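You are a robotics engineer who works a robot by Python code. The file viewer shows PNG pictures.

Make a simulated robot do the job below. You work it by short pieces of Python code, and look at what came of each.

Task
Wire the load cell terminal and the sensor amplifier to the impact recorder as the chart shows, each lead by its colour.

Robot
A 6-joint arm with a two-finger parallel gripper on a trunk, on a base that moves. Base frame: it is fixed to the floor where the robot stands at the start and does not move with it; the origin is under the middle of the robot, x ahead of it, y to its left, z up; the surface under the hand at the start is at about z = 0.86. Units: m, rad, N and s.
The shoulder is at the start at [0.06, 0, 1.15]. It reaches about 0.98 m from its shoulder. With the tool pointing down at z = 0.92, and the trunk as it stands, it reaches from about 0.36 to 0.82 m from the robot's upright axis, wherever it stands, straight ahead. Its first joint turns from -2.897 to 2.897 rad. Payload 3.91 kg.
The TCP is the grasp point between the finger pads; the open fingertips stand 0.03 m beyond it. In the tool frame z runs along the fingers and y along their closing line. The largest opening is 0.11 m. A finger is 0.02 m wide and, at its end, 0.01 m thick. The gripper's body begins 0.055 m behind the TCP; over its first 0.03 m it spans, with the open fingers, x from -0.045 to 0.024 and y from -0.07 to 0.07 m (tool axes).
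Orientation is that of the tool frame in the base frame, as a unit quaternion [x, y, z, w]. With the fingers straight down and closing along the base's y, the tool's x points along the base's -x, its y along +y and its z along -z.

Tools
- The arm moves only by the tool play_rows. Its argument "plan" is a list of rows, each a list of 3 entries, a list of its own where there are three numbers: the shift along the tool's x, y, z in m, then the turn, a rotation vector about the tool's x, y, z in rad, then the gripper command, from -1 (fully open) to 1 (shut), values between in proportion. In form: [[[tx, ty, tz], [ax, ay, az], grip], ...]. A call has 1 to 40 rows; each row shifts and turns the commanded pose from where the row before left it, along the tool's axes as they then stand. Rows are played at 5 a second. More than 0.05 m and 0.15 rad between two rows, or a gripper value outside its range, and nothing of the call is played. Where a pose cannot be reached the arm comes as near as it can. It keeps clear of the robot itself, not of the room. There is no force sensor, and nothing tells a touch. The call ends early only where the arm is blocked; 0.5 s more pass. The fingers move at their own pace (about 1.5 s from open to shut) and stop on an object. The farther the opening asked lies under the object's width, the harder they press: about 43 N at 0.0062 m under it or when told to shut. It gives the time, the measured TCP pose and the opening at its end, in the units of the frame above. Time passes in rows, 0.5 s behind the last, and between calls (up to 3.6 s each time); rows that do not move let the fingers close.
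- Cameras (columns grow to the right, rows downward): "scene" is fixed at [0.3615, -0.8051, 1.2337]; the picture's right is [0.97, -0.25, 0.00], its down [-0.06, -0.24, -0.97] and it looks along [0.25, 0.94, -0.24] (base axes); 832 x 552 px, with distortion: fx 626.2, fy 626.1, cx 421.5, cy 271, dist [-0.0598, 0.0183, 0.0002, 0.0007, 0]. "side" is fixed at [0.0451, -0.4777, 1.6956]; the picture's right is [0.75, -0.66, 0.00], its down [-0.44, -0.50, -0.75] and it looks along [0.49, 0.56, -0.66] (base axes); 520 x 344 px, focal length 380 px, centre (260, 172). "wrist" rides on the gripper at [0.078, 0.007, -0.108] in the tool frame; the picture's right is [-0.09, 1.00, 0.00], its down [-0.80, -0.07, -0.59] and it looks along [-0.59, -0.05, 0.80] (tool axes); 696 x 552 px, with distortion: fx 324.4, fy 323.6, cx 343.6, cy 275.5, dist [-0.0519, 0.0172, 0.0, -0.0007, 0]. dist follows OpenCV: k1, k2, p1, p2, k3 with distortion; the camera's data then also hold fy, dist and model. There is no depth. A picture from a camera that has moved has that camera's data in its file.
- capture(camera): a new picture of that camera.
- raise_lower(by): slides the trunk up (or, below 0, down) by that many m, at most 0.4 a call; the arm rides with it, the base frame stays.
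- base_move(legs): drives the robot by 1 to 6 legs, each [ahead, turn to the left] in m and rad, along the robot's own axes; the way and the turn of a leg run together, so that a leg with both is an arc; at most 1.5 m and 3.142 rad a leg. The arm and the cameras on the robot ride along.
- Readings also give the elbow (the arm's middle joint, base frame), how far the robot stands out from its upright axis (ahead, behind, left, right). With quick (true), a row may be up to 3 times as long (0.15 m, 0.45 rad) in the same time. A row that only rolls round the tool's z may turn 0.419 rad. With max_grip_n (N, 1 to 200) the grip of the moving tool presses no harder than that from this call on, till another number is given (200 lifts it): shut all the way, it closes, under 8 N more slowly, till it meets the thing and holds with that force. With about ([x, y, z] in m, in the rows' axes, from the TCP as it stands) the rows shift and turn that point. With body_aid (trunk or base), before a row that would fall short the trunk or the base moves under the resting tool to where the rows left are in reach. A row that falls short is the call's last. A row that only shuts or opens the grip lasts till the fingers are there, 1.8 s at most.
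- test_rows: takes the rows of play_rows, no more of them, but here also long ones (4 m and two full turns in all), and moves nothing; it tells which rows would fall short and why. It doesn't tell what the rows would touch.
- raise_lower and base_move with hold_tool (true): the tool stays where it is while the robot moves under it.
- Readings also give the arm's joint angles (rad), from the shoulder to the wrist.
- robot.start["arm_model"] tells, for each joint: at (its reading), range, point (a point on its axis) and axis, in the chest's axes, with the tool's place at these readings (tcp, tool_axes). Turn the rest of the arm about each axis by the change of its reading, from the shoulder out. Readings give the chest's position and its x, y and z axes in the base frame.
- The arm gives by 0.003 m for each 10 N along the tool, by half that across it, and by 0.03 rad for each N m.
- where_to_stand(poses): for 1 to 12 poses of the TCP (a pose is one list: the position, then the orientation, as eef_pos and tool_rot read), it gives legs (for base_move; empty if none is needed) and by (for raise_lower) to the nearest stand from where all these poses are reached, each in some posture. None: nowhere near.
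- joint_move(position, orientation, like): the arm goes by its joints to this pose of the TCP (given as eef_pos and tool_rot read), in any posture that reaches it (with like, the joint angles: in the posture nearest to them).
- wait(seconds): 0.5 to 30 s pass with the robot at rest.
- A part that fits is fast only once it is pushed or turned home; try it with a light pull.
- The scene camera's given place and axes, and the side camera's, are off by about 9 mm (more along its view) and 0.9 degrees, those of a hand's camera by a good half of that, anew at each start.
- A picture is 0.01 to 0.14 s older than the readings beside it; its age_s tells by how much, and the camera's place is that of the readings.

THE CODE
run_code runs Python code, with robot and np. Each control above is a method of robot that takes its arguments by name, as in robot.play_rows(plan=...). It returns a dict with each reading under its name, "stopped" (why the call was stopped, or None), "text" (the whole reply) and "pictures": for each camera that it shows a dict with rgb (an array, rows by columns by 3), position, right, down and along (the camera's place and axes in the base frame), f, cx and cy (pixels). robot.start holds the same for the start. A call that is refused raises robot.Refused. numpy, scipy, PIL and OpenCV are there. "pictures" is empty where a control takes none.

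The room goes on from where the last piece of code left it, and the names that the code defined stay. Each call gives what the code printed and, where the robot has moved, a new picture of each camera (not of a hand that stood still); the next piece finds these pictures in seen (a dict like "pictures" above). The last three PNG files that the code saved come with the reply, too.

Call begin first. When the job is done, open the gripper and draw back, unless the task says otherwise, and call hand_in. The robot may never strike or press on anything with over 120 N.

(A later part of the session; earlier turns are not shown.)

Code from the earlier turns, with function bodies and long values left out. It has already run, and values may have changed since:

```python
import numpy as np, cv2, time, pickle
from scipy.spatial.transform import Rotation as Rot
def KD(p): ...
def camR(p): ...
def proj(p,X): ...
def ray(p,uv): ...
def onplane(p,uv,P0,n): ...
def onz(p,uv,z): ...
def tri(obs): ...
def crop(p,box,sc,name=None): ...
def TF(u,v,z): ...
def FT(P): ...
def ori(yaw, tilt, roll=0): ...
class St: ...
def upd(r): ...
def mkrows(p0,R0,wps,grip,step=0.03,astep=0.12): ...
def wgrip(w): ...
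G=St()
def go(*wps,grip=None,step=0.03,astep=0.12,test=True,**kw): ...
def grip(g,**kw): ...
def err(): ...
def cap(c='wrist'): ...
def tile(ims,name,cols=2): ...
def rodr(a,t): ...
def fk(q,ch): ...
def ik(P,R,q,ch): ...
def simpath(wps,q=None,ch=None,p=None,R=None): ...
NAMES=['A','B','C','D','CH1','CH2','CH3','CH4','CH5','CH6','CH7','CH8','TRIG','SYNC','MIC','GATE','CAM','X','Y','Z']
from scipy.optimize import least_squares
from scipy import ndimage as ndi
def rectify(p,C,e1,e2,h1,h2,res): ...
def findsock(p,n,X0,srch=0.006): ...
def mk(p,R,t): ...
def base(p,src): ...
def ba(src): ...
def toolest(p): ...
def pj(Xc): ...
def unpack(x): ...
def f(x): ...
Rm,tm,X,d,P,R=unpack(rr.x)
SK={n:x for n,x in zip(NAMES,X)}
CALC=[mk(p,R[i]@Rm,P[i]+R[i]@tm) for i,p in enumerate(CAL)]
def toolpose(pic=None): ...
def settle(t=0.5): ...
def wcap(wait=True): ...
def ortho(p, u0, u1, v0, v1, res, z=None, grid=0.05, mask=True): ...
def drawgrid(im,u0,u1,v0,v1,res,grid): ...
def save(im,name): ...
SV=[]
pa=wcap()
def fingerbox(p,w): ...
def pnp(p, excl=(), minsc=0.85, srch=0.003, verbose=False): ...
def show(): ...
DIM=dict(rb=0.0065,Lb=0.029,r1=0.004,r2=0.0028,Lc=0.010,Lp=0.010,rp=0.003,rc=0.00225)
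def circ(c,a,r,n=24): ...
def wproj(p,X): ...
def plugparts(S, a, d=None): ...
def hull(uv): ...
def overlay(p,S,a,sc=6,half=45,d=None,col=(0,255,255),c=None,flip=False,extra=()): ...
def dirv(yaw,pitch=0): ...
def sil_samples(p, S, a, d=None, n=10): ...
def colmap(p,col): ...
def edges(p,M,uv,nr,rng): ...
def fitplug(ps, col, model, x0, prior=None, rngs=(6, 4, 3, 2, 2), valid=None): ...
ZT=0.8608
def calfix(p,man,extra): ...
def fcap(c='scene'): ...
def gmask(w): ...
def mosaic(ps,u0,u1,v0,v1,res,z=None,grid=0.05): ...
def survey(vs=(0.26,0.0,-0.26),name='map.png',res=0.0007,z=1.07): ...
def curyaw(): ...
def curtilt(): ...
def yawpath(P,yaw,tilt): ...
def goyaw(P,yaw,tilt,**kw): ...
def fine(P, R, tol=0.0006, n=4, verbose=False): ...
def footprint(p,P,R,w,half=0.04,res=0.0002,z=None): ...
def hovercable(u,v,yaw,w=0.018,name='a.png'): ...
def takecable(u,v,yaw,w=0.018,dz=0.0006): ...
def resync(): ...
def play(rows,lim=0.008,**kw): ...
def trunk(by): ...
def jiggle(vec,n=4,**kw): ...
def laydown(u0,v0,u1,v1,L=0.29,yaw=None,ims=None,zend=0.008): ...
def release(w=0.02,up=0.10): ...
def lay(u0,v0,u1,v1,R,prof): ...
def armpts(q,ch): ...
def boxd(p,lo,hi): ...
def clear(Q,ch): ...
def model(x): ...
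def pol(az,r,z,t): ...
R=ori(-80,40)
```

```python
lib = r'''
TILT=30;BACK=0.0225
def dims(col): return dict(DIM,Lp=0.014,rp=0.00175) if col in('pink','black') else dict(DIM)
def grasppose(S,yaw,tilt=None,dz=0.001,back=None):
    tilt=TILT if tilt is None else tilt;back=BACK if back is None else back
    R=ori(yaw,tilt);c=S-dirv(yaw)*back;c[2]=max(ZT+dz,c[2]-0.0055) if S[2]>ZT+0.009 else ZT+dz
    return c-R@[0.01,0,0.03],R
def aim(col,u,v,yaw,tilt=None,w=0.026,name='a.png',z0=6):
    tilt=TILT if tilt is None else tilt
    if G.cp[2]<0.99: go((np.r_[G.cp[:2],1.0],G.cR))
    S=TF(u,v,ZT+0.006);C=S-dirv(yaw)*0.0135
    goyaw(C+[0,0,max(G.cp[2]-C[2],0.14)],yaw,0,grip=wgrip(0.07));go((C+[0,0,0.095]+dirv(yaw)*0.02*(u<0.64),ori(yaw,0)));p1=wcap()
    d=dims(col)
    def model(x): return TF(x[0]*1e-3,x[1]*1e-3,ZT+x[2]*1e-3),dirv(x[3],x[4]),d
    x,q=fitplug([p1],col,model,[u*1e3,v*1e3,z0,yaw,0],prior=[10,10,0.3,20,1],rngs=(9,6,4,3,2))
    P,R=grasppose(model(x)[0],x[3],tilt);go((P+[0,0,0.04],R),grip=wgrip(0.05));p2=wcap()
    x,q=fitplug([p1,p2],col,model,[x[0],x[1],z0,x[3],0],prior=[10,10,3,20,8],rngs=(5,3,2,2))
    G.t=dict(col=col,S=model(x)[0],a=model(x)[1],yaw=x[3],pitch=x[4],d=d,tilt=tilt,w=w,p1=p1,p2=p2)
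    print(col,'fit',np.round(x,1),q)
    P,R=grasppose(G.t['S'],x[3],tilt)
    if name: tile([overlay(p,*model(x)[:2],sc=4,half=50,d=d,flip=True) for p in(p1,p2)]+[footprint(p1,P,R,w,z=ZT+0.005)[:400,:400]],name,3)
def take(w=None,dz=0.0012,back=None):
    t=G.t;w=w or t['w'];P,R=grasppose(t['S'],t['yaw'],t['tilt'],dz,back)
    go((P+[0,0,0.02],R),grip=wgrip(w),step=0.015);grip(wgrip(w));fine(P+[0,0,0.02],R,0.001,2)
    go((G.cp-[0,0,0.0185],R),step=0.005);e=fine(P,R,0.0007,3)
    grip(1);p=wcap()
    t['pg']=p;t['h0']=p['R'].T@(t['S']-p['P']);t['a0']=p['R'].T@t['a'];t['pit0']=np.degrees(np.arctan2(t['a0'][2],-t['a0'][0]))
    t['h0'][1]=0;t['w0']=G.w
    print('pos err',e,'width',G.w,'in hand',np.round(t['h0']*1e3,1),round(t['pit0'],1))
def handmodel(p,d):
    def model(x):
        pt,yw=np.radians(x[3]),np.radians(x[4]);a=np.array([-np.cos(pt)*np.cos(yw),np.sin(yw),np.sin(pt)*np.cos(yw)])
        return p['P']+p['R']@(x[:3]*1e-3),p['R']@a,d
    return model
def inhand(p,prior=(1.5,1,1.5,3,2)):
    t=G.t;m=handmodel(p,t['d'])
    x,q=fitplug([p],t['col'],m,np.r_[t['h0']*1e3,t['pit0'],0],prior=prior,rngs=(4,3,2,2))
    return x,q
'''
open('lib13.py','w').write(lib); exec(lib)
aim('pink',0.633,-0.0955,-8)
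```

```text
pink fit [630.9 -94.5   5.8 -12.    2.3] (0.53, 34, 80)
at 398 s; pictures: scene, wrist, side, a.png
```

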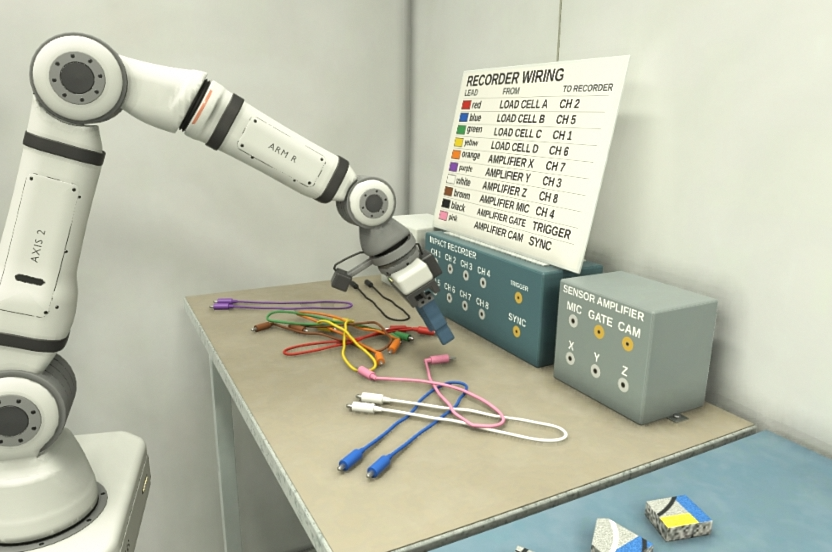

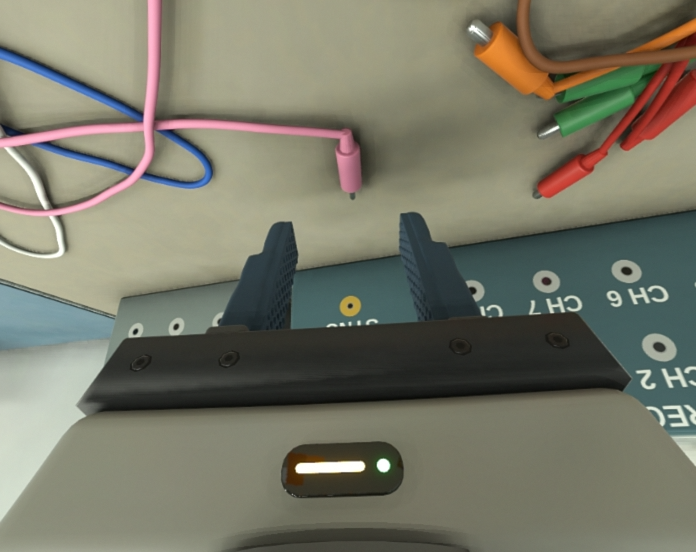

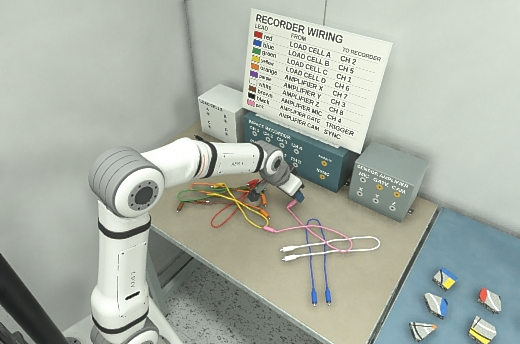

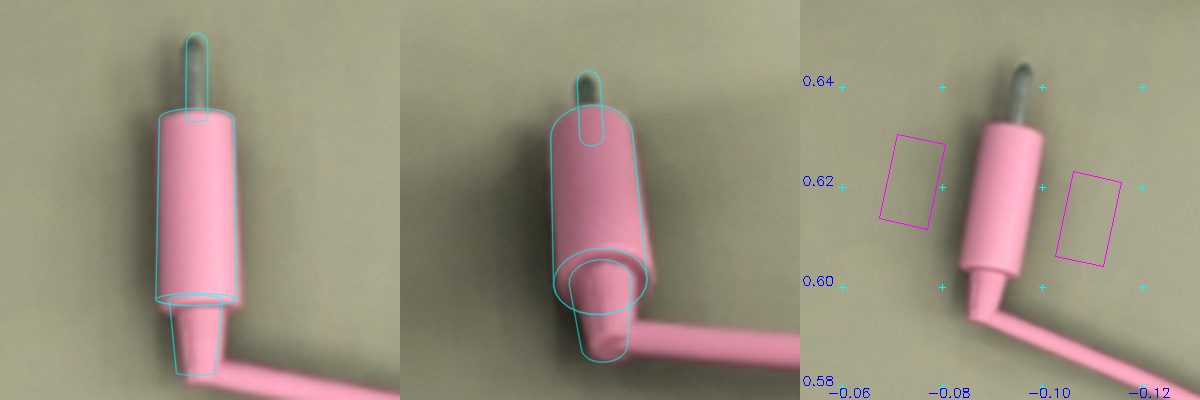

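```python
lib = r'''
def edges_rgb(p,uv,nr,rng):
    t=np.arange(-rng-1,rng+1.01,0.25);P=uv[:,None,:]+t[None,:,None]*nr[:,None,:]
    im=p['rgb'].astype(np.float32)
    v=np.stack([ndi.map_coordinates(im[...,c],[P[...,1],P[...,0]],order=1,mode='nearest') for c in range(3)],-1)
    g=np.linalg.norm(ndi.gaussian_filter1d(v,2.0,axis=1,order=1,mode='nearest'),axis=2)*4
    i=g[:,4:-4].argmax(1)+4;k=np.arange(len(uv));a,b,c=g[k,i-1],g[k,i],g[k,i+1]
    off=t[i]+0.25*np.clip(0.5*(a-c)/(a-2*b+c-1e-9),-1,1)
    return uv+off[:,None]*nr,np.where((i>4)&(i<len(t)-5),b,0)
def fitplug(ps,col,model,x0,prior=None,rngs=(6,4,3,2),valid=None,nrgb=2):
    Ms=[colmap(p,col) for p in ps];x=np.array(x0,float)
    for rng in list(rngs)+[-1.75]*nrgb:
        E=[]
        for p,M in zip(ps,Ms):
            uv,nr,kd=sil_samples(p,*model(x))
            q,g=edges(p,M,uv,nr,rng) if rng>0 else edges_rgb(p,uv,nr,-rng)
            w=np.clip(g/max(np.percentile(g,60),1e-6),0,1);w[w<0.25]=0
            w[(uv[:,0]<4)|(uv[:,1]<4)|(uv[:,0]>M.shape[1]-5)|(uv[:,1]>M.shape[0]-5)]=0
            if valid: w=w*valid(p,uv,kd)
            E.append((q,nr,w))
        n=sum(len(e[2]) for e in E)
        def f(x):
            o=np.concatenate([np.sum((sil_samples(p,*model(x))[0]-q)*nr,1)*w for p,(q,nr,w) in zip(ps,E)])
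            c=0.8 if rng>0 else 0.5
            o=np.sign(o)*c*np.sqrt(np.log1p((o/c)**2))
            return np.r_[o,(x-np.array(x0))/np.array(prior)] if prior is not None else o
        r=least_squares(f,x);x=r.x
    w=np.concatenate([e[2] for e in E]);res=np.abs(r.fun[:n])[w>0]
    return x,(round(float(np.median(res)),2),int((res<0.45).sum()),n)
'''
open('lib14.py','w').write(lib); exec(lib)
def model(x): return TF(x[0]*1e-3,x[1]*1e-3,ZT+x[2]*1e-3),dirv(x[3],x[4]),dict(DIM,rb=x[5]*1e-3,Lb=x[6]*1e-3,Lp=0.014,rp=0.00175)
t=G.t
x,q=fitplug([t['p1'],t['p2']],'pink',model,[631,-94.5,6,-12,0,6,27]);print(x,q)
tile([overlay(p,*model(x)[:2],sc=6,half=45,d=model(x)[2],flip=True) for p in(t['p1'],t['p2'])],'a.png')
for col,ps,x0 in [('green',[CALC[i] for i in(6,8,9,10,11,12)],[676,-167.5,6,-63.6]),('black',[CALC[i] for i in(1,0,2)],[663.7,378.4,6,83.5]),('red',[CALC[i] for i in(4,6,8,12)]+[pa],[686.7,15.7,6,4.5]),('yellow',[SV[0],SV[1],SV[2]],[399.7,189.4,6,149.5])]:
    print(col,*fitplug(ps,col,model,x0+[0,6,27]))
```

```text
[630.2433 -94.214    6.354  -10.2615   1.6831   6.0549  27.0239] (0.14, 66, 80)
green [ 676.3337 -167.6057    5.5333  -62.8883   -1.1487    6.241    27.3444] (0.13, 196, 240)
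black [663.7111 378.4095   5.9175  83.5248  -1.8033   5.9759  27.6307] (0.08, 106, 120)
red [686.7927  15.8985   5.808    4.5811  -4.3019   6.0663  27.1319] (0.18, 166, 200)
yellow [400.1379 189.3113   7.3986 149.3728   1.3941   5.9709  27.208 ] (0.13, 79, 120)
at 398 s; pictures: a.png
```

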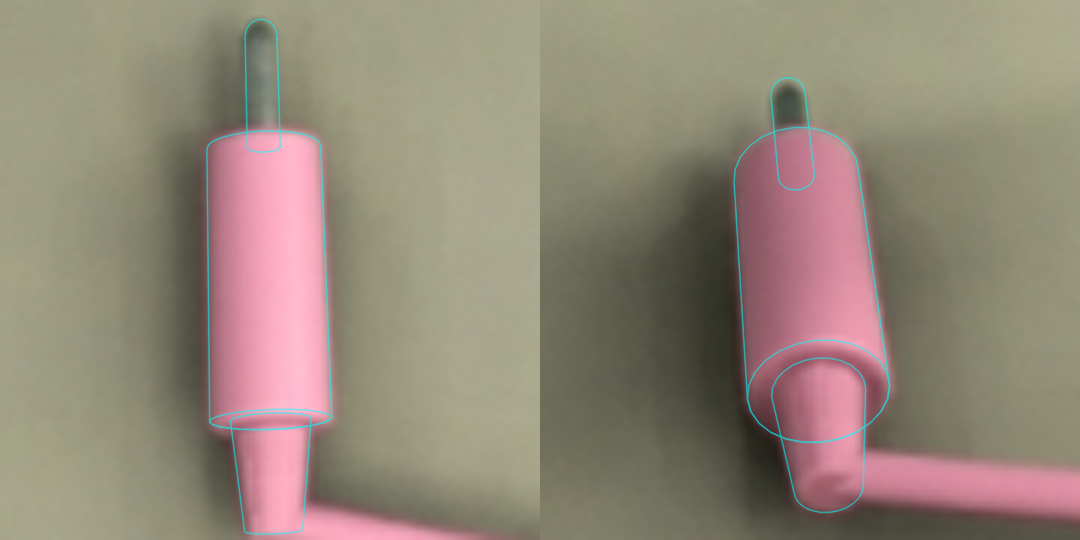

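```python
lib = r'''
def flat():
    t=G.t;d=t['d'];S=FT(t['S'])
    def model(x): return TF(x[0]*1e-3,x[1]*1e-3,ZT+x[2]*1e-3),dirv(x[3]),d
    x,q=fitplug([t['p1'],t['p2']],t['col'],model,[S[0]*1e3,S[1]*1e3,6,t['yaw']],prior=[10,10,0.15,20],rngs=(2,))
    t.update(S=model(x)[0],a=model(x)[1],yaw=x[3],pitch=0);print('flat',np.round(x,1),q)
def lift(h=0.05):
    go((G.cp+[0,0,h],G.cR),step=0.012);p=wcap();x,q=inhand(p);G.t['x']=x;print('in hand fit',np.round(x,1),q,G.w);return p
'''
open('lib15.py','w').write(lib); exec(lib)
flat();take()
p=lift(0.04);t=G.t
x0=np.r_[t['h0']*1e3,t['pit0'],0];m=handmodel(p,t['d'])
tile([overlay(t['pg'],*handmodel(t['pg'],t['d'])(x0)[:2],sc=6,half=40,d=t['d'],flip=True),overlay(p,*m(x0)[:2],sc=6,half=40,d=t['d'],flip=True),overlay(p,*m(t['x'])[:2],sc=6,half=40,d=t['d'],flip=True)],'a.png',3)
```

```text
flat [630.3 -94.3   6.  -10.5] (0.16, 67, 80)
pos err [0.3 0.9 0.5] width 0.0108 in hand [-12.4   0.   36.6] 29.6
in hand fit [-12.2   0.1  36.4  28.2  -0.6] (0.26, 28, 40) 0.0108
at 410 s; pictures: scene, wrist, side, a.png
```

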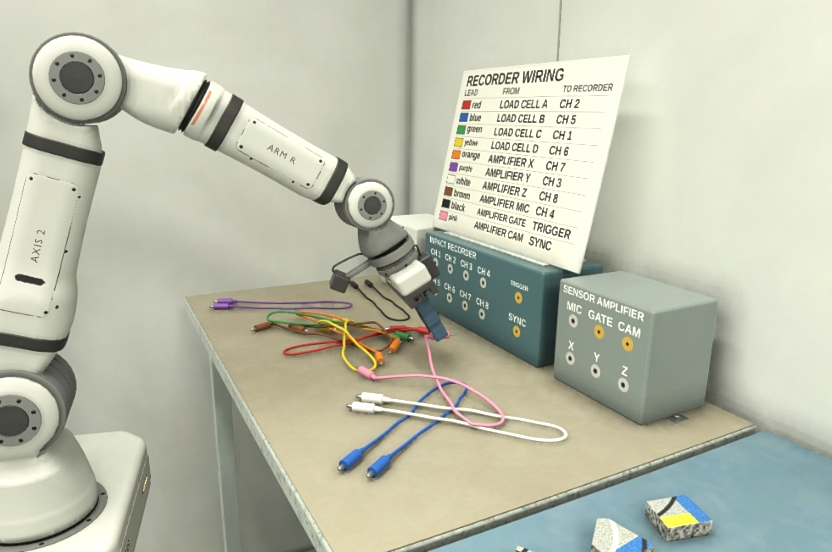

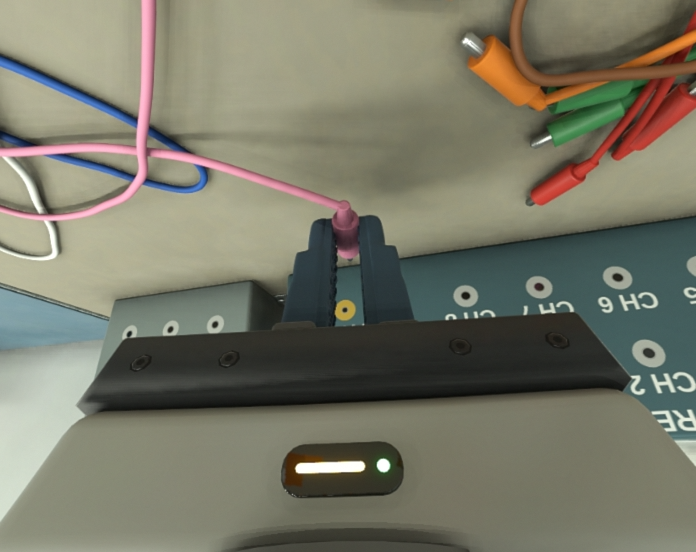

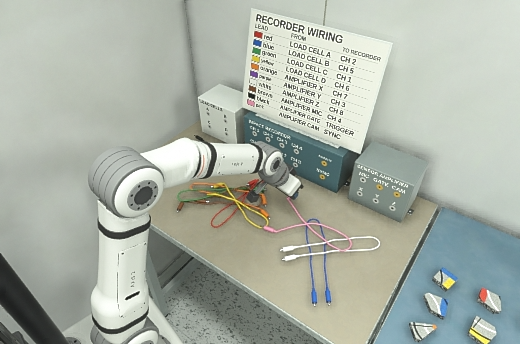

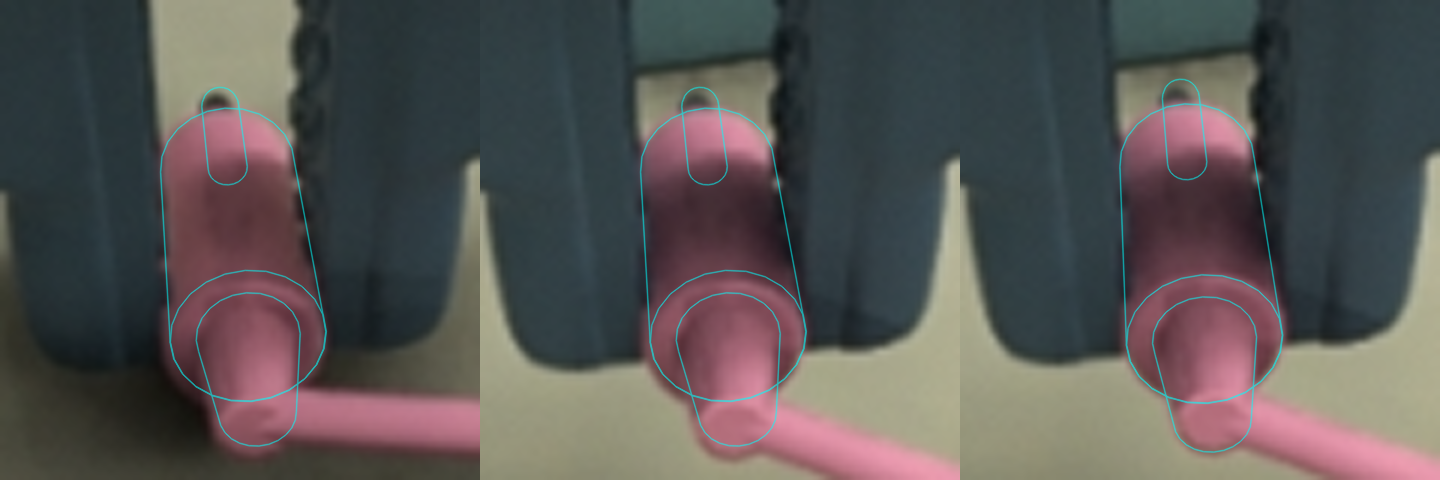

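```python
lib = r'''
E1=TF(0,-1,0);E2=np.array([0,0,-1.]);UAX=TF(1,0,0)
def buildlabels(pics):
    L={};res=0.0004
    for n in NAMES:
        C=SK[n]+[0,0,0.0195];hw=0.009 if len(n)==1 else 0.019;hh=0.0095;best=None
        for p in pics:
            d=C-p['position'];dist=np.linalg.norm(d)
            if d@p['along']/dist<0.6: continue
            m,_=rectify(dict(p,rgb=gmask(p['w'])),C,E1,E2,hw,hh,res)
            if m.min()<250: continue
            sc_=(d@UAX/dist)/dist
            if best is None or sc_>best[0]: best=(sc_,p)
        if best: L[n]=(C,hw,hh,rectify(best[1],C,E1,E2,hw,hh,res)[0].astype(np.float32).mean(2))
    return L
def findlabel(p,n,srch=0.0032):
    C,hw,hh,T=LAB[n];res=0.0004
    g=rectify(p,C,E1,E2,hw+srch,hh+srch,res)[0].astype(np.float32).mean(2)
    m=cv2.matchTemplate(g,T,cv2.TM_CCOEFF_NORMED);j,i=np.unravel_index(m.argmax(),m.shape)
    if min(i,j)<1 or i>m.shape[1]-2 or j>m.shape[0]-2: return None,0
    di=0.5*(m[j,i-1]-m[j,i+1])/(m[j,i-1]-2*m[j,i]+m[j,i+1]);dj=0.5*(m[j-1,i]-m[j+1,i])/(m[j-1,i]-2*m[j,i]+m[j+1,i])
    return proj(p,C+E1*((i+di)*res-srch)+E2*((j+dj)*res-srch))[0],float(m.max())
DONE={}
def pnp(p,minsc=0.85,srch=0.003):
    ob=[]
    for n in NAMES:
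        for X,lab in((SK[n],0),(SK[n]+[0,0,0.0195],1)):
            if (X-p['position'])@p['along']<0.08 or (not lab and n in DONE) or (lab and n not in LAB): continue
            uv=proj(p,X)[0]
            if 15<uv[0]<680 and 15<uv[1]<322:
                q,s_=findlabel(p,n) if lab else findsock(p,n,X,srch)
                if s_>minsc: ob.append((n+'L'*lab,q,s_,X))
    if not ob: return dict(p,nob=0,rms=0,used=[],dx=np.zeros(6))
    X=np.array([o[3] for o in ob]);Q=np.array([o[1] for o in ob])
    def pose(x): return p['P']+x[:3]*1e-3,Rot.from_rotvec(x[3:]*1e-3).as_matrix()@p['R']
    def f(x):
        P,R=pose(x);Xc=(X-(P+R@tm))@(R@Rm)
        return np.r_[(pj(Xc)-Q).ravel()/0.12,x[:3]/0.45,x[3:]/1.3]
    r=least_squares(f,np.zeros(6),loss='soft_l1');P,R=pose(r.x)
    q=mk(p,R@Rm,P+R@tm);q.update(P=P,R=R,nob=len(ob),rms=np.sqrt(np.mean(r.fun[:-6]**2))*0.12,used=[o[0] for o in ob],dx=r.x)
    return q
def plugnow(p):
    return handmodel(p,G.t['d'])(G.t['x'])[:2]
def sockpose(n,gap):
    t=G.t;x=t['x'];R=ori(-x[4],x[3]);S,a,_=handmodel(dict(P=np.zeros(3),R=R),t['d'])(x)
    return SK[n]-UAX*gap-(S+a*t['d']['Lp']),R
def tiperr(p,n):
    S,a=plugnow(p);return FT(S+a*G.t['d']['Lp']-SK[n])*1e3
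def servo(n,gap,tol=0.35,N=8,utol=1.2,quiet=False):
    for i in range(N):
        p=pnp(wcap());e=tiperr(p,n);e[0]+=gap*1e3
        if np.hypot(e[1],e[2])<tol and abs(e[0])<utol: break
        if i==N-1: break
        k=0.8 if np.linalg.norm(e)>1.5 else 0.55
        go((G.cp-TF(*e)*1e-3*k,G.cR),test=False)
    a=FT(plugnow(p)[1])
    if not quiet: print('servo',n,'it',i,'tip',np.round(tiperr(p,n),2),'axis deg',np.round(np.degrees(a[1:]),1),'marks',p['nob'],round(p['rms'],2))
    G.pp=p;return p
def views(p,n,name='a.png',side='scene'):
    S,a=plugnow(p);d=G.t['d'];hole=[circ(SK[n],UAX,d['rp']+0.0003)]
    s_=fcap(side);G.sp=s_;hs=30 if side=='scene' else 15
    tile([overlay(p,S,a,sc=6,half=40,d=d,flip=True,extra=hole),overlay(s_,S,a,sc=240//hs,half=hs,d=d,extra=hole,c=wproj(s_,S)[0]),crop(s_,np.r_[np.floor(wproj(s_,S)[0]-hs),np.floor(wproj(s_,S)[0]-hs)+2*hs],240//hs)],name,3)
'''
open('lib16.py','w').write(lib); exec(lib)
LAB=buildlabels(CALC);print(len(LAB))
P,R=sockpose('SYNC',0.03);go((P+[0,0,0.01],R),step=0.015,astep=0.06)
go(sockpose('SYNC',0.012),step=0.008)
p=servo('SYNC',0.012);print(p['used']);print(inhand(p));views(p,'SYNC')
```

```text
19
servo SYNC it 4 tip [-12.36   0.     0.21] axis deg [ 0.1 -0.1] marks 8 0.13
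['CH7', 'CH7L', 'CH8', 'CH8L', 'X', 'XL', 'Y', 'YL']
(array([-12.2108,   0.4522,  36.2777,  27.7139,   0.1751]), (0.32, 27, 40))
at 417 s; pictures: scene, wrist, side, a.png
```

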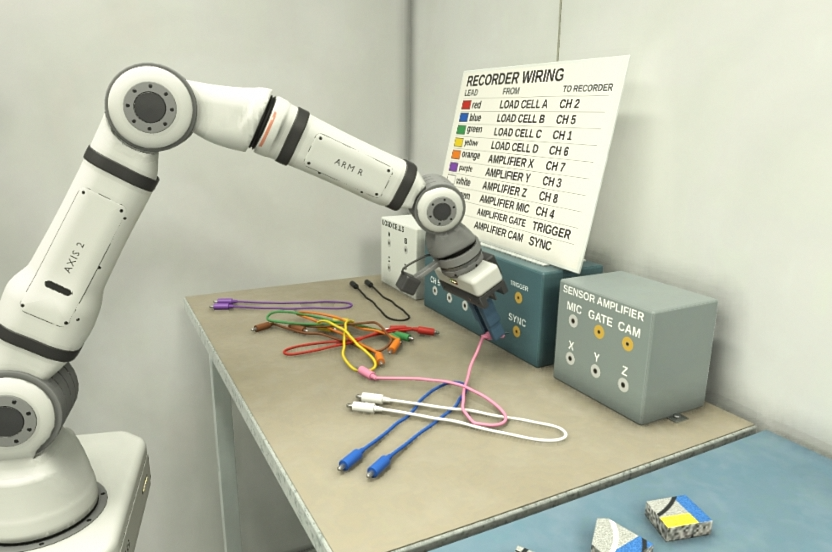

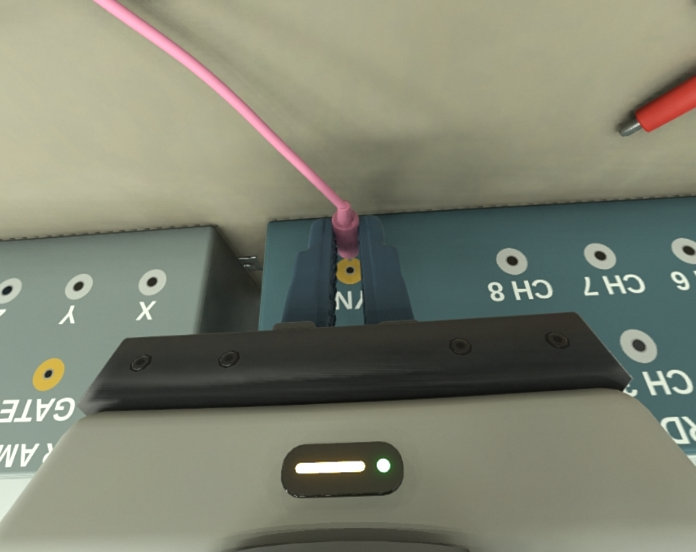

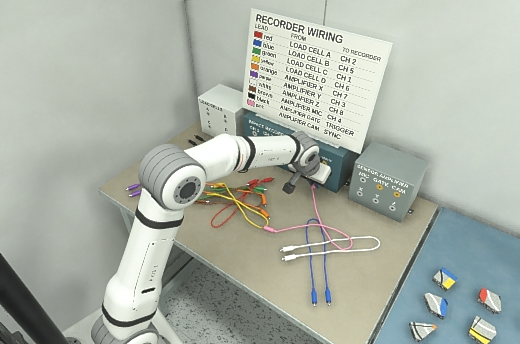

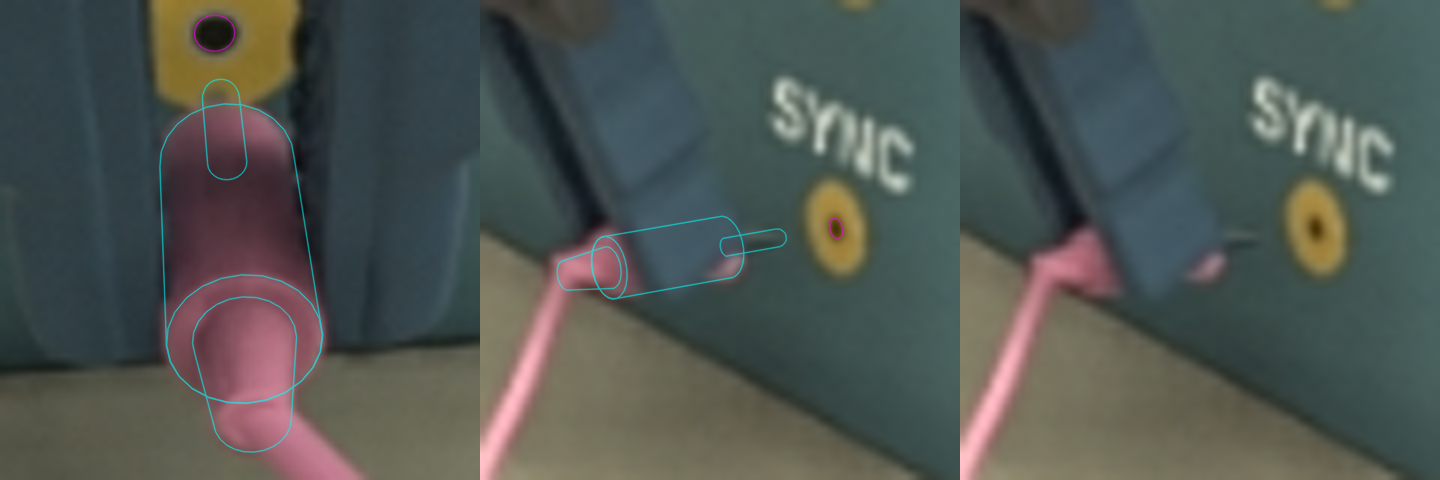

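```python
x,q=inhand(p,prior=(0.5,0.5,0.5,0.7,0.5));print(x,q);G.t['x']=x
go((G.cp+UAX*0.0095,G.cR),step=0.005,test=False)
p=servo('SYNC',0.0025,tol=0.3)
u0=FT(G.cp)[0]*1e3-tiperr(p,'SYNC')[0]
for d in (3,3,3):
    go((G.cp+UAX*d*1e-3,G.cR),step=0.002,test=False);p=pnp(wcap(False));e=tiperr(p,'SYNC')
    print('tip',np.round(e,2),'lag',round(FT(G.cp)[0]*1e3-u0-e[0],2),p['nob'],np.round(inhand(p)[0],1))
    if FT(G.cp)[0]*1e3-u0-e[0]>2.5: break
views(p,'SYNC')
```

```text
[-12.403    0.3842  36.6378  29.5186  -0.0801] (0.37, 23, 40)
servo SYNC it 6 tip [-3.15  0.05 -0.19] axis deg [ 0.6 -1.5] marks 8 0.15
tip [-0.24 -0.02 -0.61] lag 0.09 8 [-12.1   0.3  36.3  27.7  -0.2]
tip [ 2.28  0.01 -1.24] lag 0.57 8 [-12.1   0.4  36.2  27.5  -0.1]
tip [ 4.74 -0.19 -0.41] lag 1.11 8 [-12.2   0.4  36.2  27.2  -0.1]
at 426 s; pictures: scene, wrist, side, a.png
```

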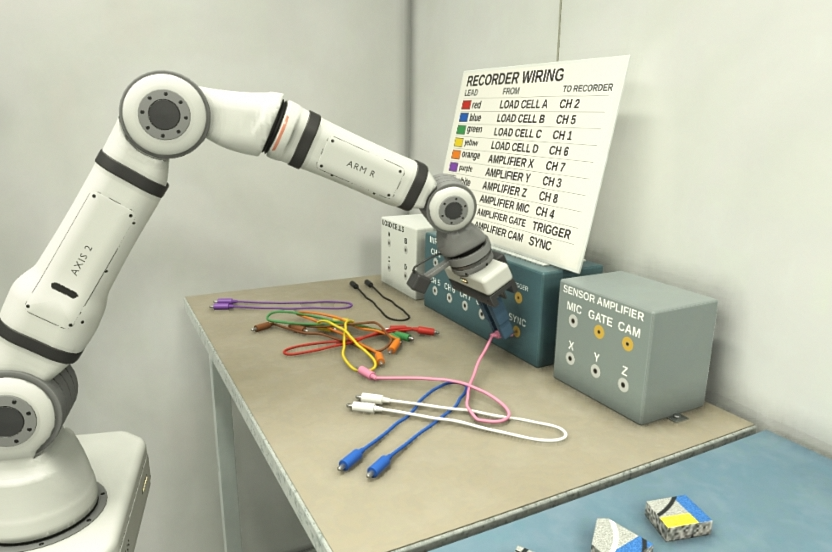

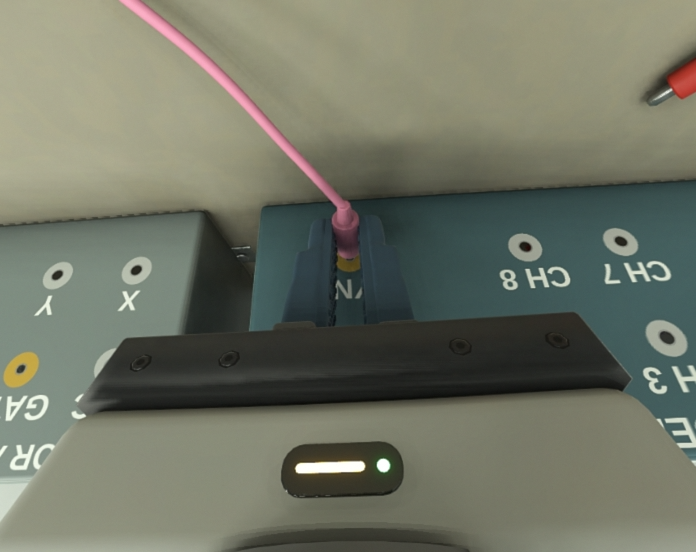

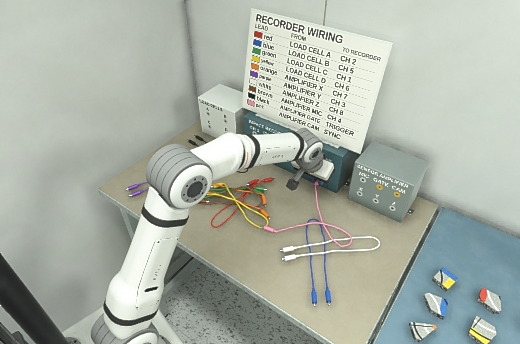

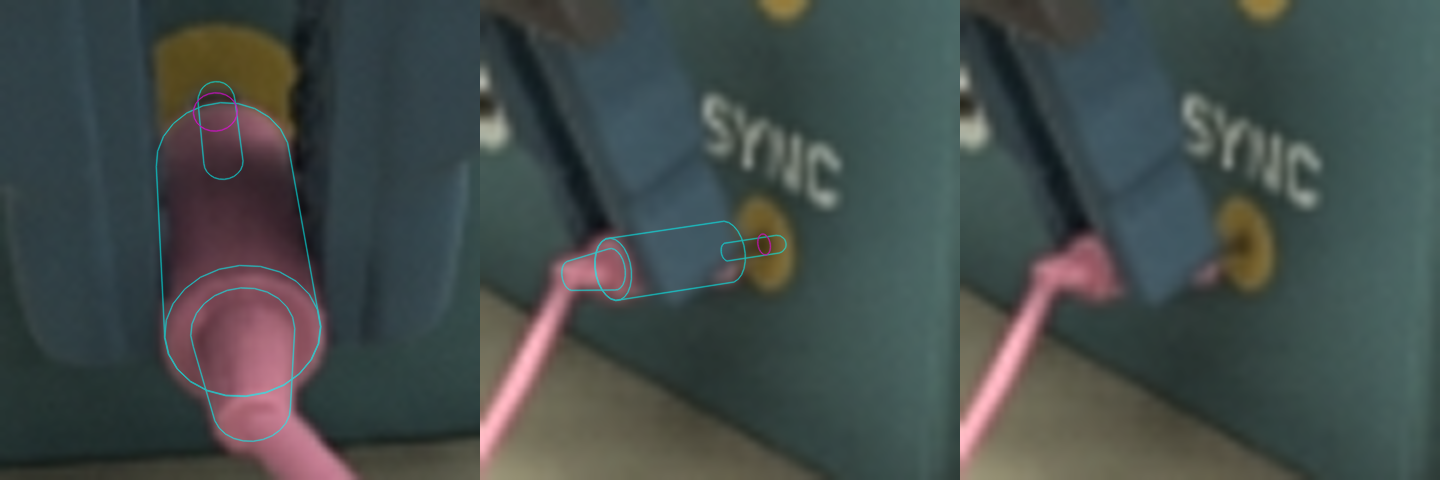

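```python
for d in (3,3,2,2,2,1.5,1.5,1.5):
    go((G.cp+UAX*d*1e-3,G.cR),step=0.002,test=False);p=pnp(wcap(False));e=tiperr(p,'SYNC');lag=FT(G.cp)[0]*1e3-u0-e[0]
    print('tip',np.round(e,2),'lag',round(lag,2),p['nob'],np.round(inhand(p)[0],1))
    if lag>4.5: break
views(p,'SYNC')
```

```text
tip [ 8.15 -0.16 -0.43] lag 0.69 8 [-12.2   0.4  36.1  27.2  -0. ]
tip [ 9.35 -0.15 -0.43] lag 2.49 8 [-12.2   0.3  36.1  27.2  -0.2]
tip [ 9.91 -0.14 -0.45] lag 3.94 8 [-12.2   0.3  36.1  27.1  -0.2]
tip [11.03 -0.15 -0.48] lag 4.81 8 [-12.2   0.3  36.1  27.1  -0.1]
at 429 s; pictures: scene, wrist, side, a.png
```

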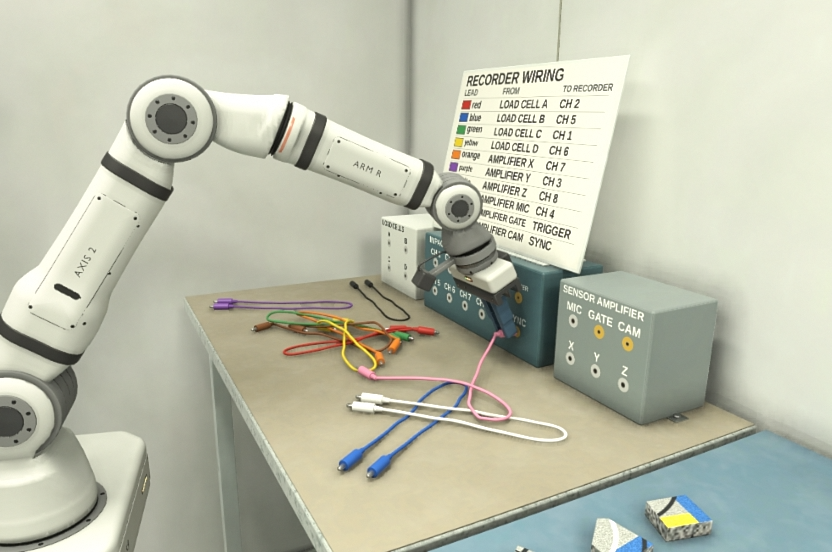

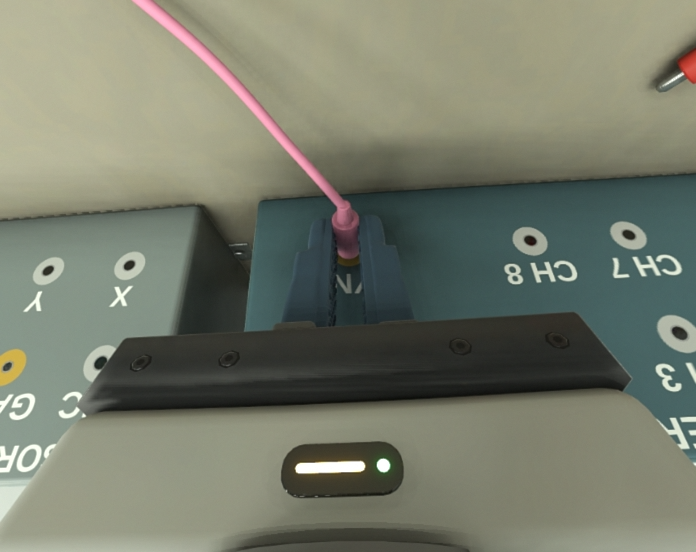

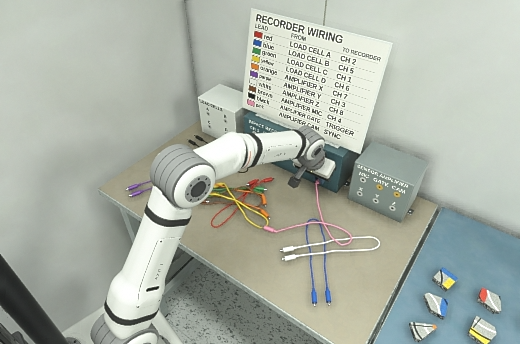

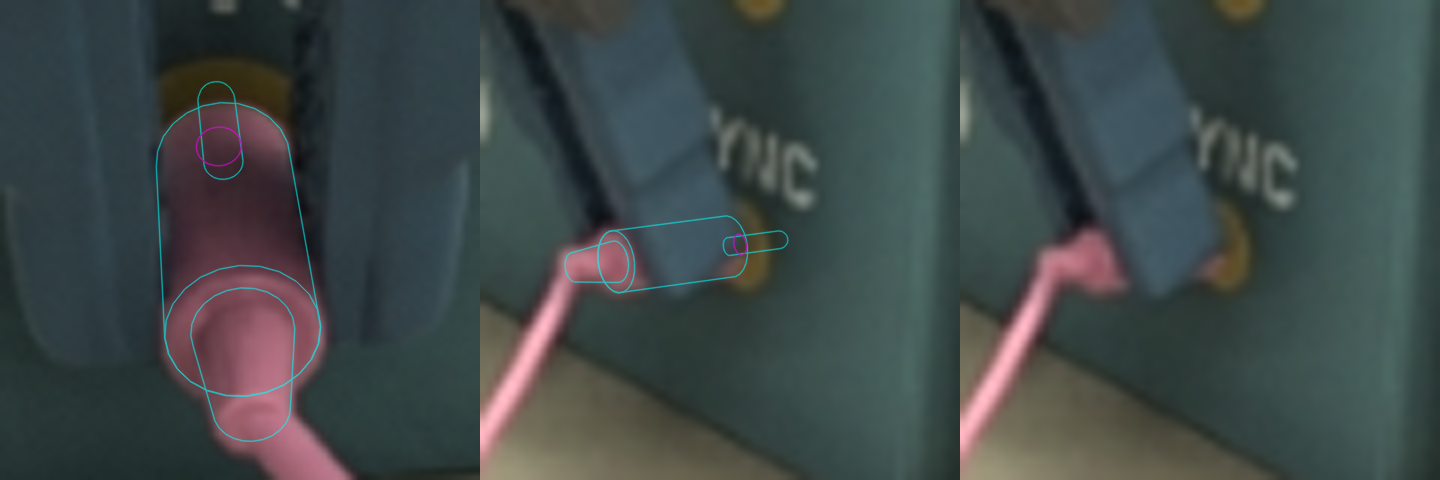

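```python
for d in (1.5,1.5,1.5,1.5,1.5):
    go((G.cp+UAX*d*1e-3,G.cR),step=0.002,test=False,lim=0.015);p=pnp(wcap(False));e=tiperr(p,'SYNC');lag=FT(G.cp)[0]*1e3-u0-e[0]
    print('tip',np.round(e,2),'lag',round(lag,2),p['nob'],np.round(inhand(p)[0],1),G.w)
    if lag>7 or (e[0]>13.7 and lag>5.5): break
views(p,'SYNC')
```

```text
tip [14.1  -0.11 -0.54] lag 3.25 8 [-12.2   0.3  36.2  27.   -0.1] 0.0108
tip [14.79 -0.07 -0.58] lag 4.06 8 [-12.2   0.3  36.1  27.   -0.2] 0.0108
tip [14.81 -0.07 -0.58] lag 5.54 8 [-12.2   0.3  36.1  26.9  -0.1] 0.0108
at 430 s; pictures: scene, wrist, side, a.png
```

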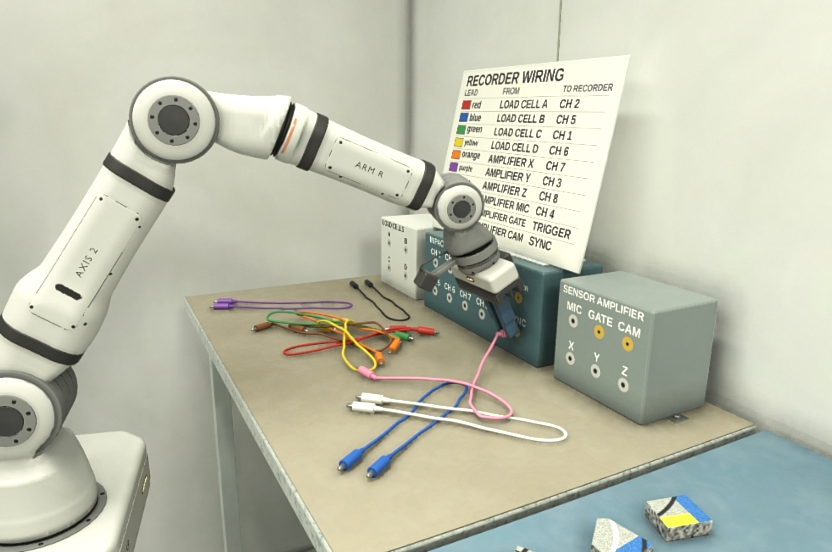

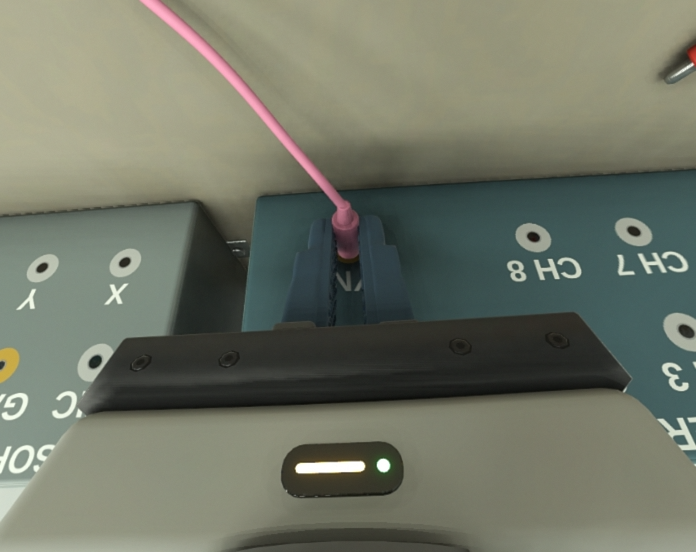

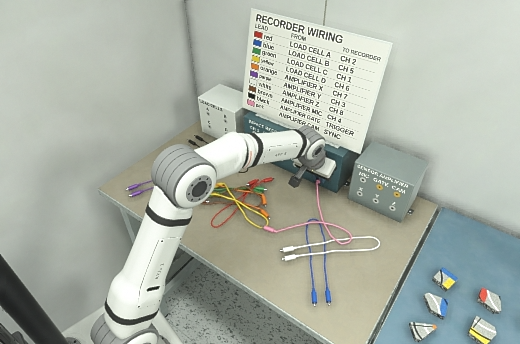

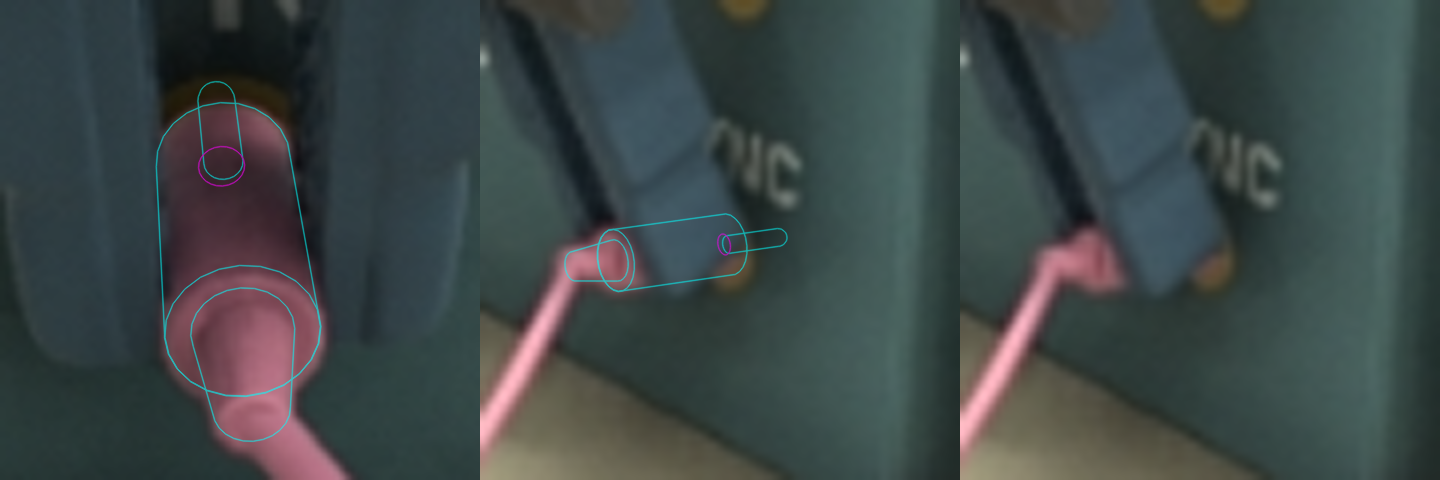

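```python
def pstep(n,d):
    go((G.cp+UAX*d*1e-3,G.cR),step=0.003,test=False,lim=0.015);p=pnp(wcap(False));e=tiperr(p,n);lag=FT(G.cp)[0]*1e3-u0-e[0]
    print('tip',np.round(e,2),'lag',round(lag,2));return e,lag
pstep('SYNC',-5.5);pstep('SYNC',-2);pstep('SYNC',5);pstep('SYNC',-3)
grip(wgrip(0.024));settle()
go((G.cp-G.cR[:,2]*0.012-UAX*0.004,G.cR),step=0.005);go((G.cp-G.cR[:,2]*0.04-UAX*0.01,G.cR),step=0.012)
DONE['SYNC']='pink'
go((TF(0.66,-0.07,0.985),ori(-35,20)),grip=-1);p=pnp(wcap())
d=dims('pink')
def model(x): return SK['SYNC']+TF(*x[:3])*1e-3,dirv(x[3],x[4]),d
s_=fcap();x,q=fitplug([p,s_],'pink',model,[0,0,0,0,0],prior=[3,.3,.3,3,3],rngs=(3,2));print(x,q)
tile([overlay(p,SK['SYNC'],UAX,sc=6,half=40,d=d,flip=True),overlay(s_,SK['SYNC'],UAX,sc=8,half=30,d=d)],'a.png')
```

```text
tip [14.83 -0.08 -0.52] lag 0.02
tip [14.82 -0.12 -0.48] lag -1.97
tip [14.82 -0.13 -0.56] lag 3.03
tip [14.83 -0.15 -0.54] lag 0.02
[-0.2704 -0.021   0.1596  0.6619 -1.6751] (0.24, 54, 80)
at 438 s; pictures: scene, wrist, side, a.png
```

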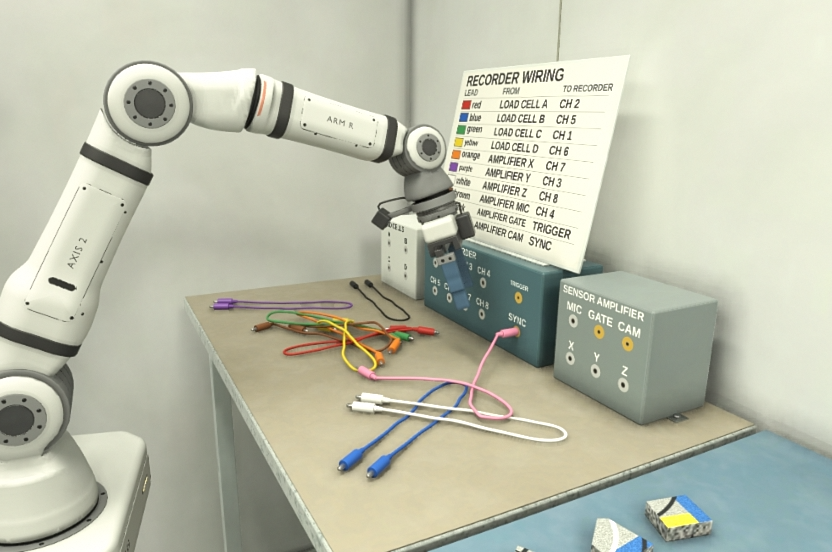

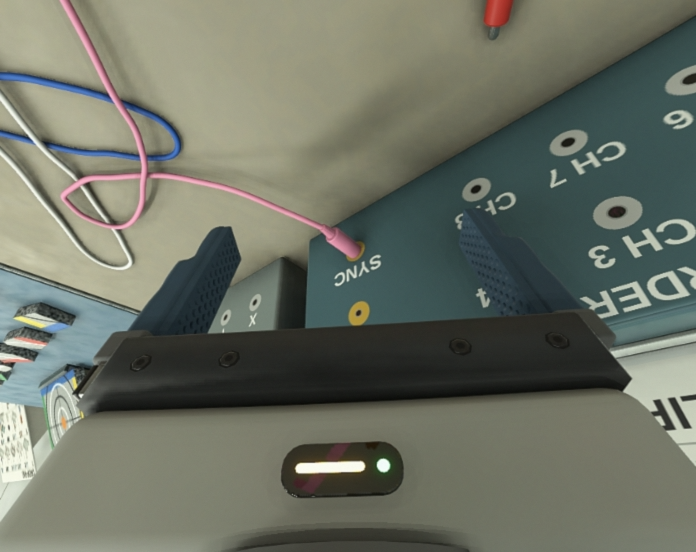

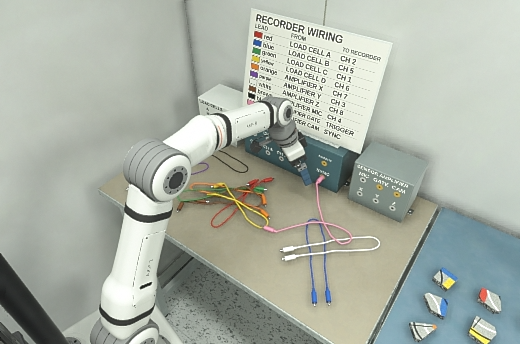

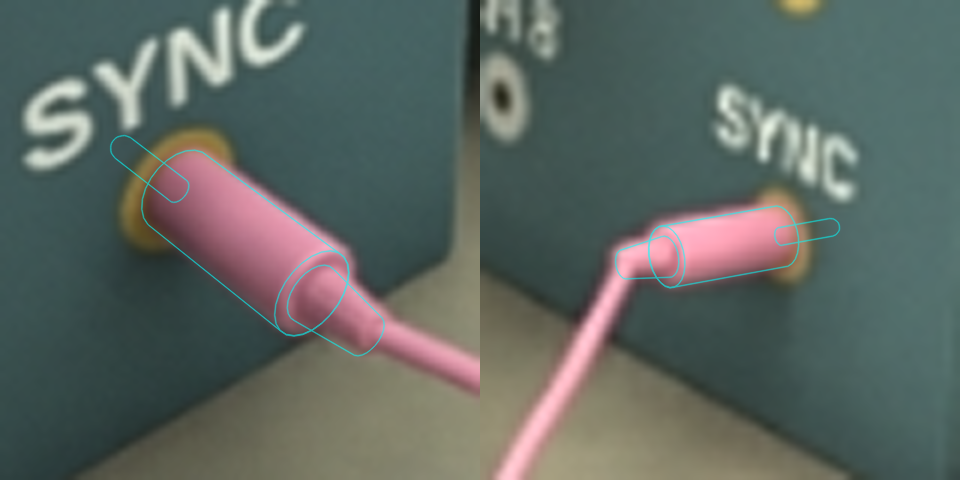

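```python
lib = r'''
TIGHT=(0.6,0.5,0.6,0.4,0.5)
def lift(h=0.05):
    go((G.cp+[0,0,h],G.cR),step=0.012);p=wcap();x,q=inhand(p);G.t['x']=inhand(p,TIGHT)[0];G.t['xl']=x;print('in hand loose',np.round(x,1),q,'tight',np.round(G.t['x'],1),G.w);return p
def approach(n,gap=0.010):
    P,R=sockpose(n,0.035);go((P+[0,0,0.012],R),step=0.015,astep=0.06)
    p=wcap();xl,q=inhand(p);t=G.t
    print('loose',np.round(xl,1),q,'change',np.round(xl-t['xl'],1),G.w)
    if abs(G.w-t['w0'])>0.001 or np.abs(xl-t['xl'])[[0,2]].max()>1.2 or abs(xl-t['xl'])[3]>3: raise RuntimeError('plug may have slipped')
    go(sockpose(n,gap),step=0.008);return servo(n,gap,tol=0.7,N=4)
def insert(n,maxlag=8.5):
    t=G.t;Lp=t['d']['Lp']*1e3
    e=tiperr(G.pp,n);go((G.cp+UAX*(-e[0]-2.5)*1e-3,G.cR),step=0.005,test=False)
    p=servo(n,0.002,tol=0.4,N=10,utol=1.0);e=tiperr(p,n);u0=FT(G.cp)[0]*1e3-e[0];log=[]
    if np.hypot(e[1],e[2])>0.9: raise RuntimeError('not aligned')
    def st(d):
        go((G.cp+UAX*d*1e-3,G.cR),step=0.003,test=False,lim=0.016);p=pnp(wcap(False));e=tiperr(p,n);lag=FT(G.cp)[0]*1e3-u0-e[0]
        log.append('%.1f/%.1f'%(e[0],lag));G.pp=p;return e,lag
    last=e[0];lag=0;ok=False
    for i in range(22):
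        e,lag=st(3 if lag<1.8 and e[0]<Lp-4 else 1.5)
        if e[0]<2.5 and lag>3.5: break
        if e[0]>Lp-1.0 and e[0]-last<0.3 and lag>5: ok=True;break
        if lag>maxlag: break
        last=e[0]
    d0=e[0];print('lateral',np.round(e[1:],1),'loose',np.round(inhand(G.pp)[0]-t['xl'],1))
    if not ok:
        st(-lag);print('NOT HOME',log);raise RuntimeError('not home')
    e,lag=st(-lag);e,lag=st(-2.0);held=abs(e[0]-d0)<0.4
    e,lag=st(5-lag*0-0.0 if held else 7);e,lag=st(-lag)
    print('depth/lag',' '.join(log),'held',held)
    if not held: raise RuntimeError('gave on the pull')
    DONE[n]=t['col']
def letgo(w=0.023):
    grip(wgrip(w));settle()
    go((G.cp-G.cR[:,2]*0.012-UAX*0.003,G.cR),step=0.005);go((G.cp-G.cR[:,2]*0.045-UAX*0.005,G.cR),step=0.012)
    go((np.r_[G.cp[:2],max(G.cp[2],1.02)]-UAX*0.01,G.cR))
def check(n,name='b.png'):
    col=DONE[n];d=dims(col);v=FT(SK[n])[1];sg=1 if v>0.1 else -1
    goyaw(TF(0.665,v-sg*0.04,SK[n][2]+0.095),sg*30,15,grip=wgrip(0.07));p=pnp(wcap())
    def model(x): return SK[n]+TF(*x[:3])*1e-3,dirv(x[3],x[4]),d
    x,q=fitplug([p],col,model,[0,0,0,0,0],prior=[3,.2,.2,3,3],rngs=(3,2));print('check',n,col,np.round(x,1),q,p['nob'])
    im=overlay(p,SK[n],UAX,sc=4,half=55,d=d,flip=True)
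    if name: save(im,name)
    return im
'''
open('lib17.py','w').write(lib); exec(lib)
goyaw(TF(0.56,0.07,1.0),0,-8,grip=-1);pa=wcap()
goyaw(TF(0.53,0.12,0.985),0,-12);pb=wcap()
goyaw(TF(0.60,0.03,0.985),0,-5);pc=wcap()
save(mosaic([pb],0.38,0.60,-0.02,0.25,0.00028,z=ZT+0.008),'a.png')
save(mosaic([pc],0.48,0.69,-0.09,0.17,0.00028,z=ZT+0.008),'b.png')
```

```text
WARN off by (array([-2.6, -8.2, -1.7]), array([ 6.3, -0.9,  2.1]))
at 443 s; pictures: scene, wrist, side, a.png, b.png
```

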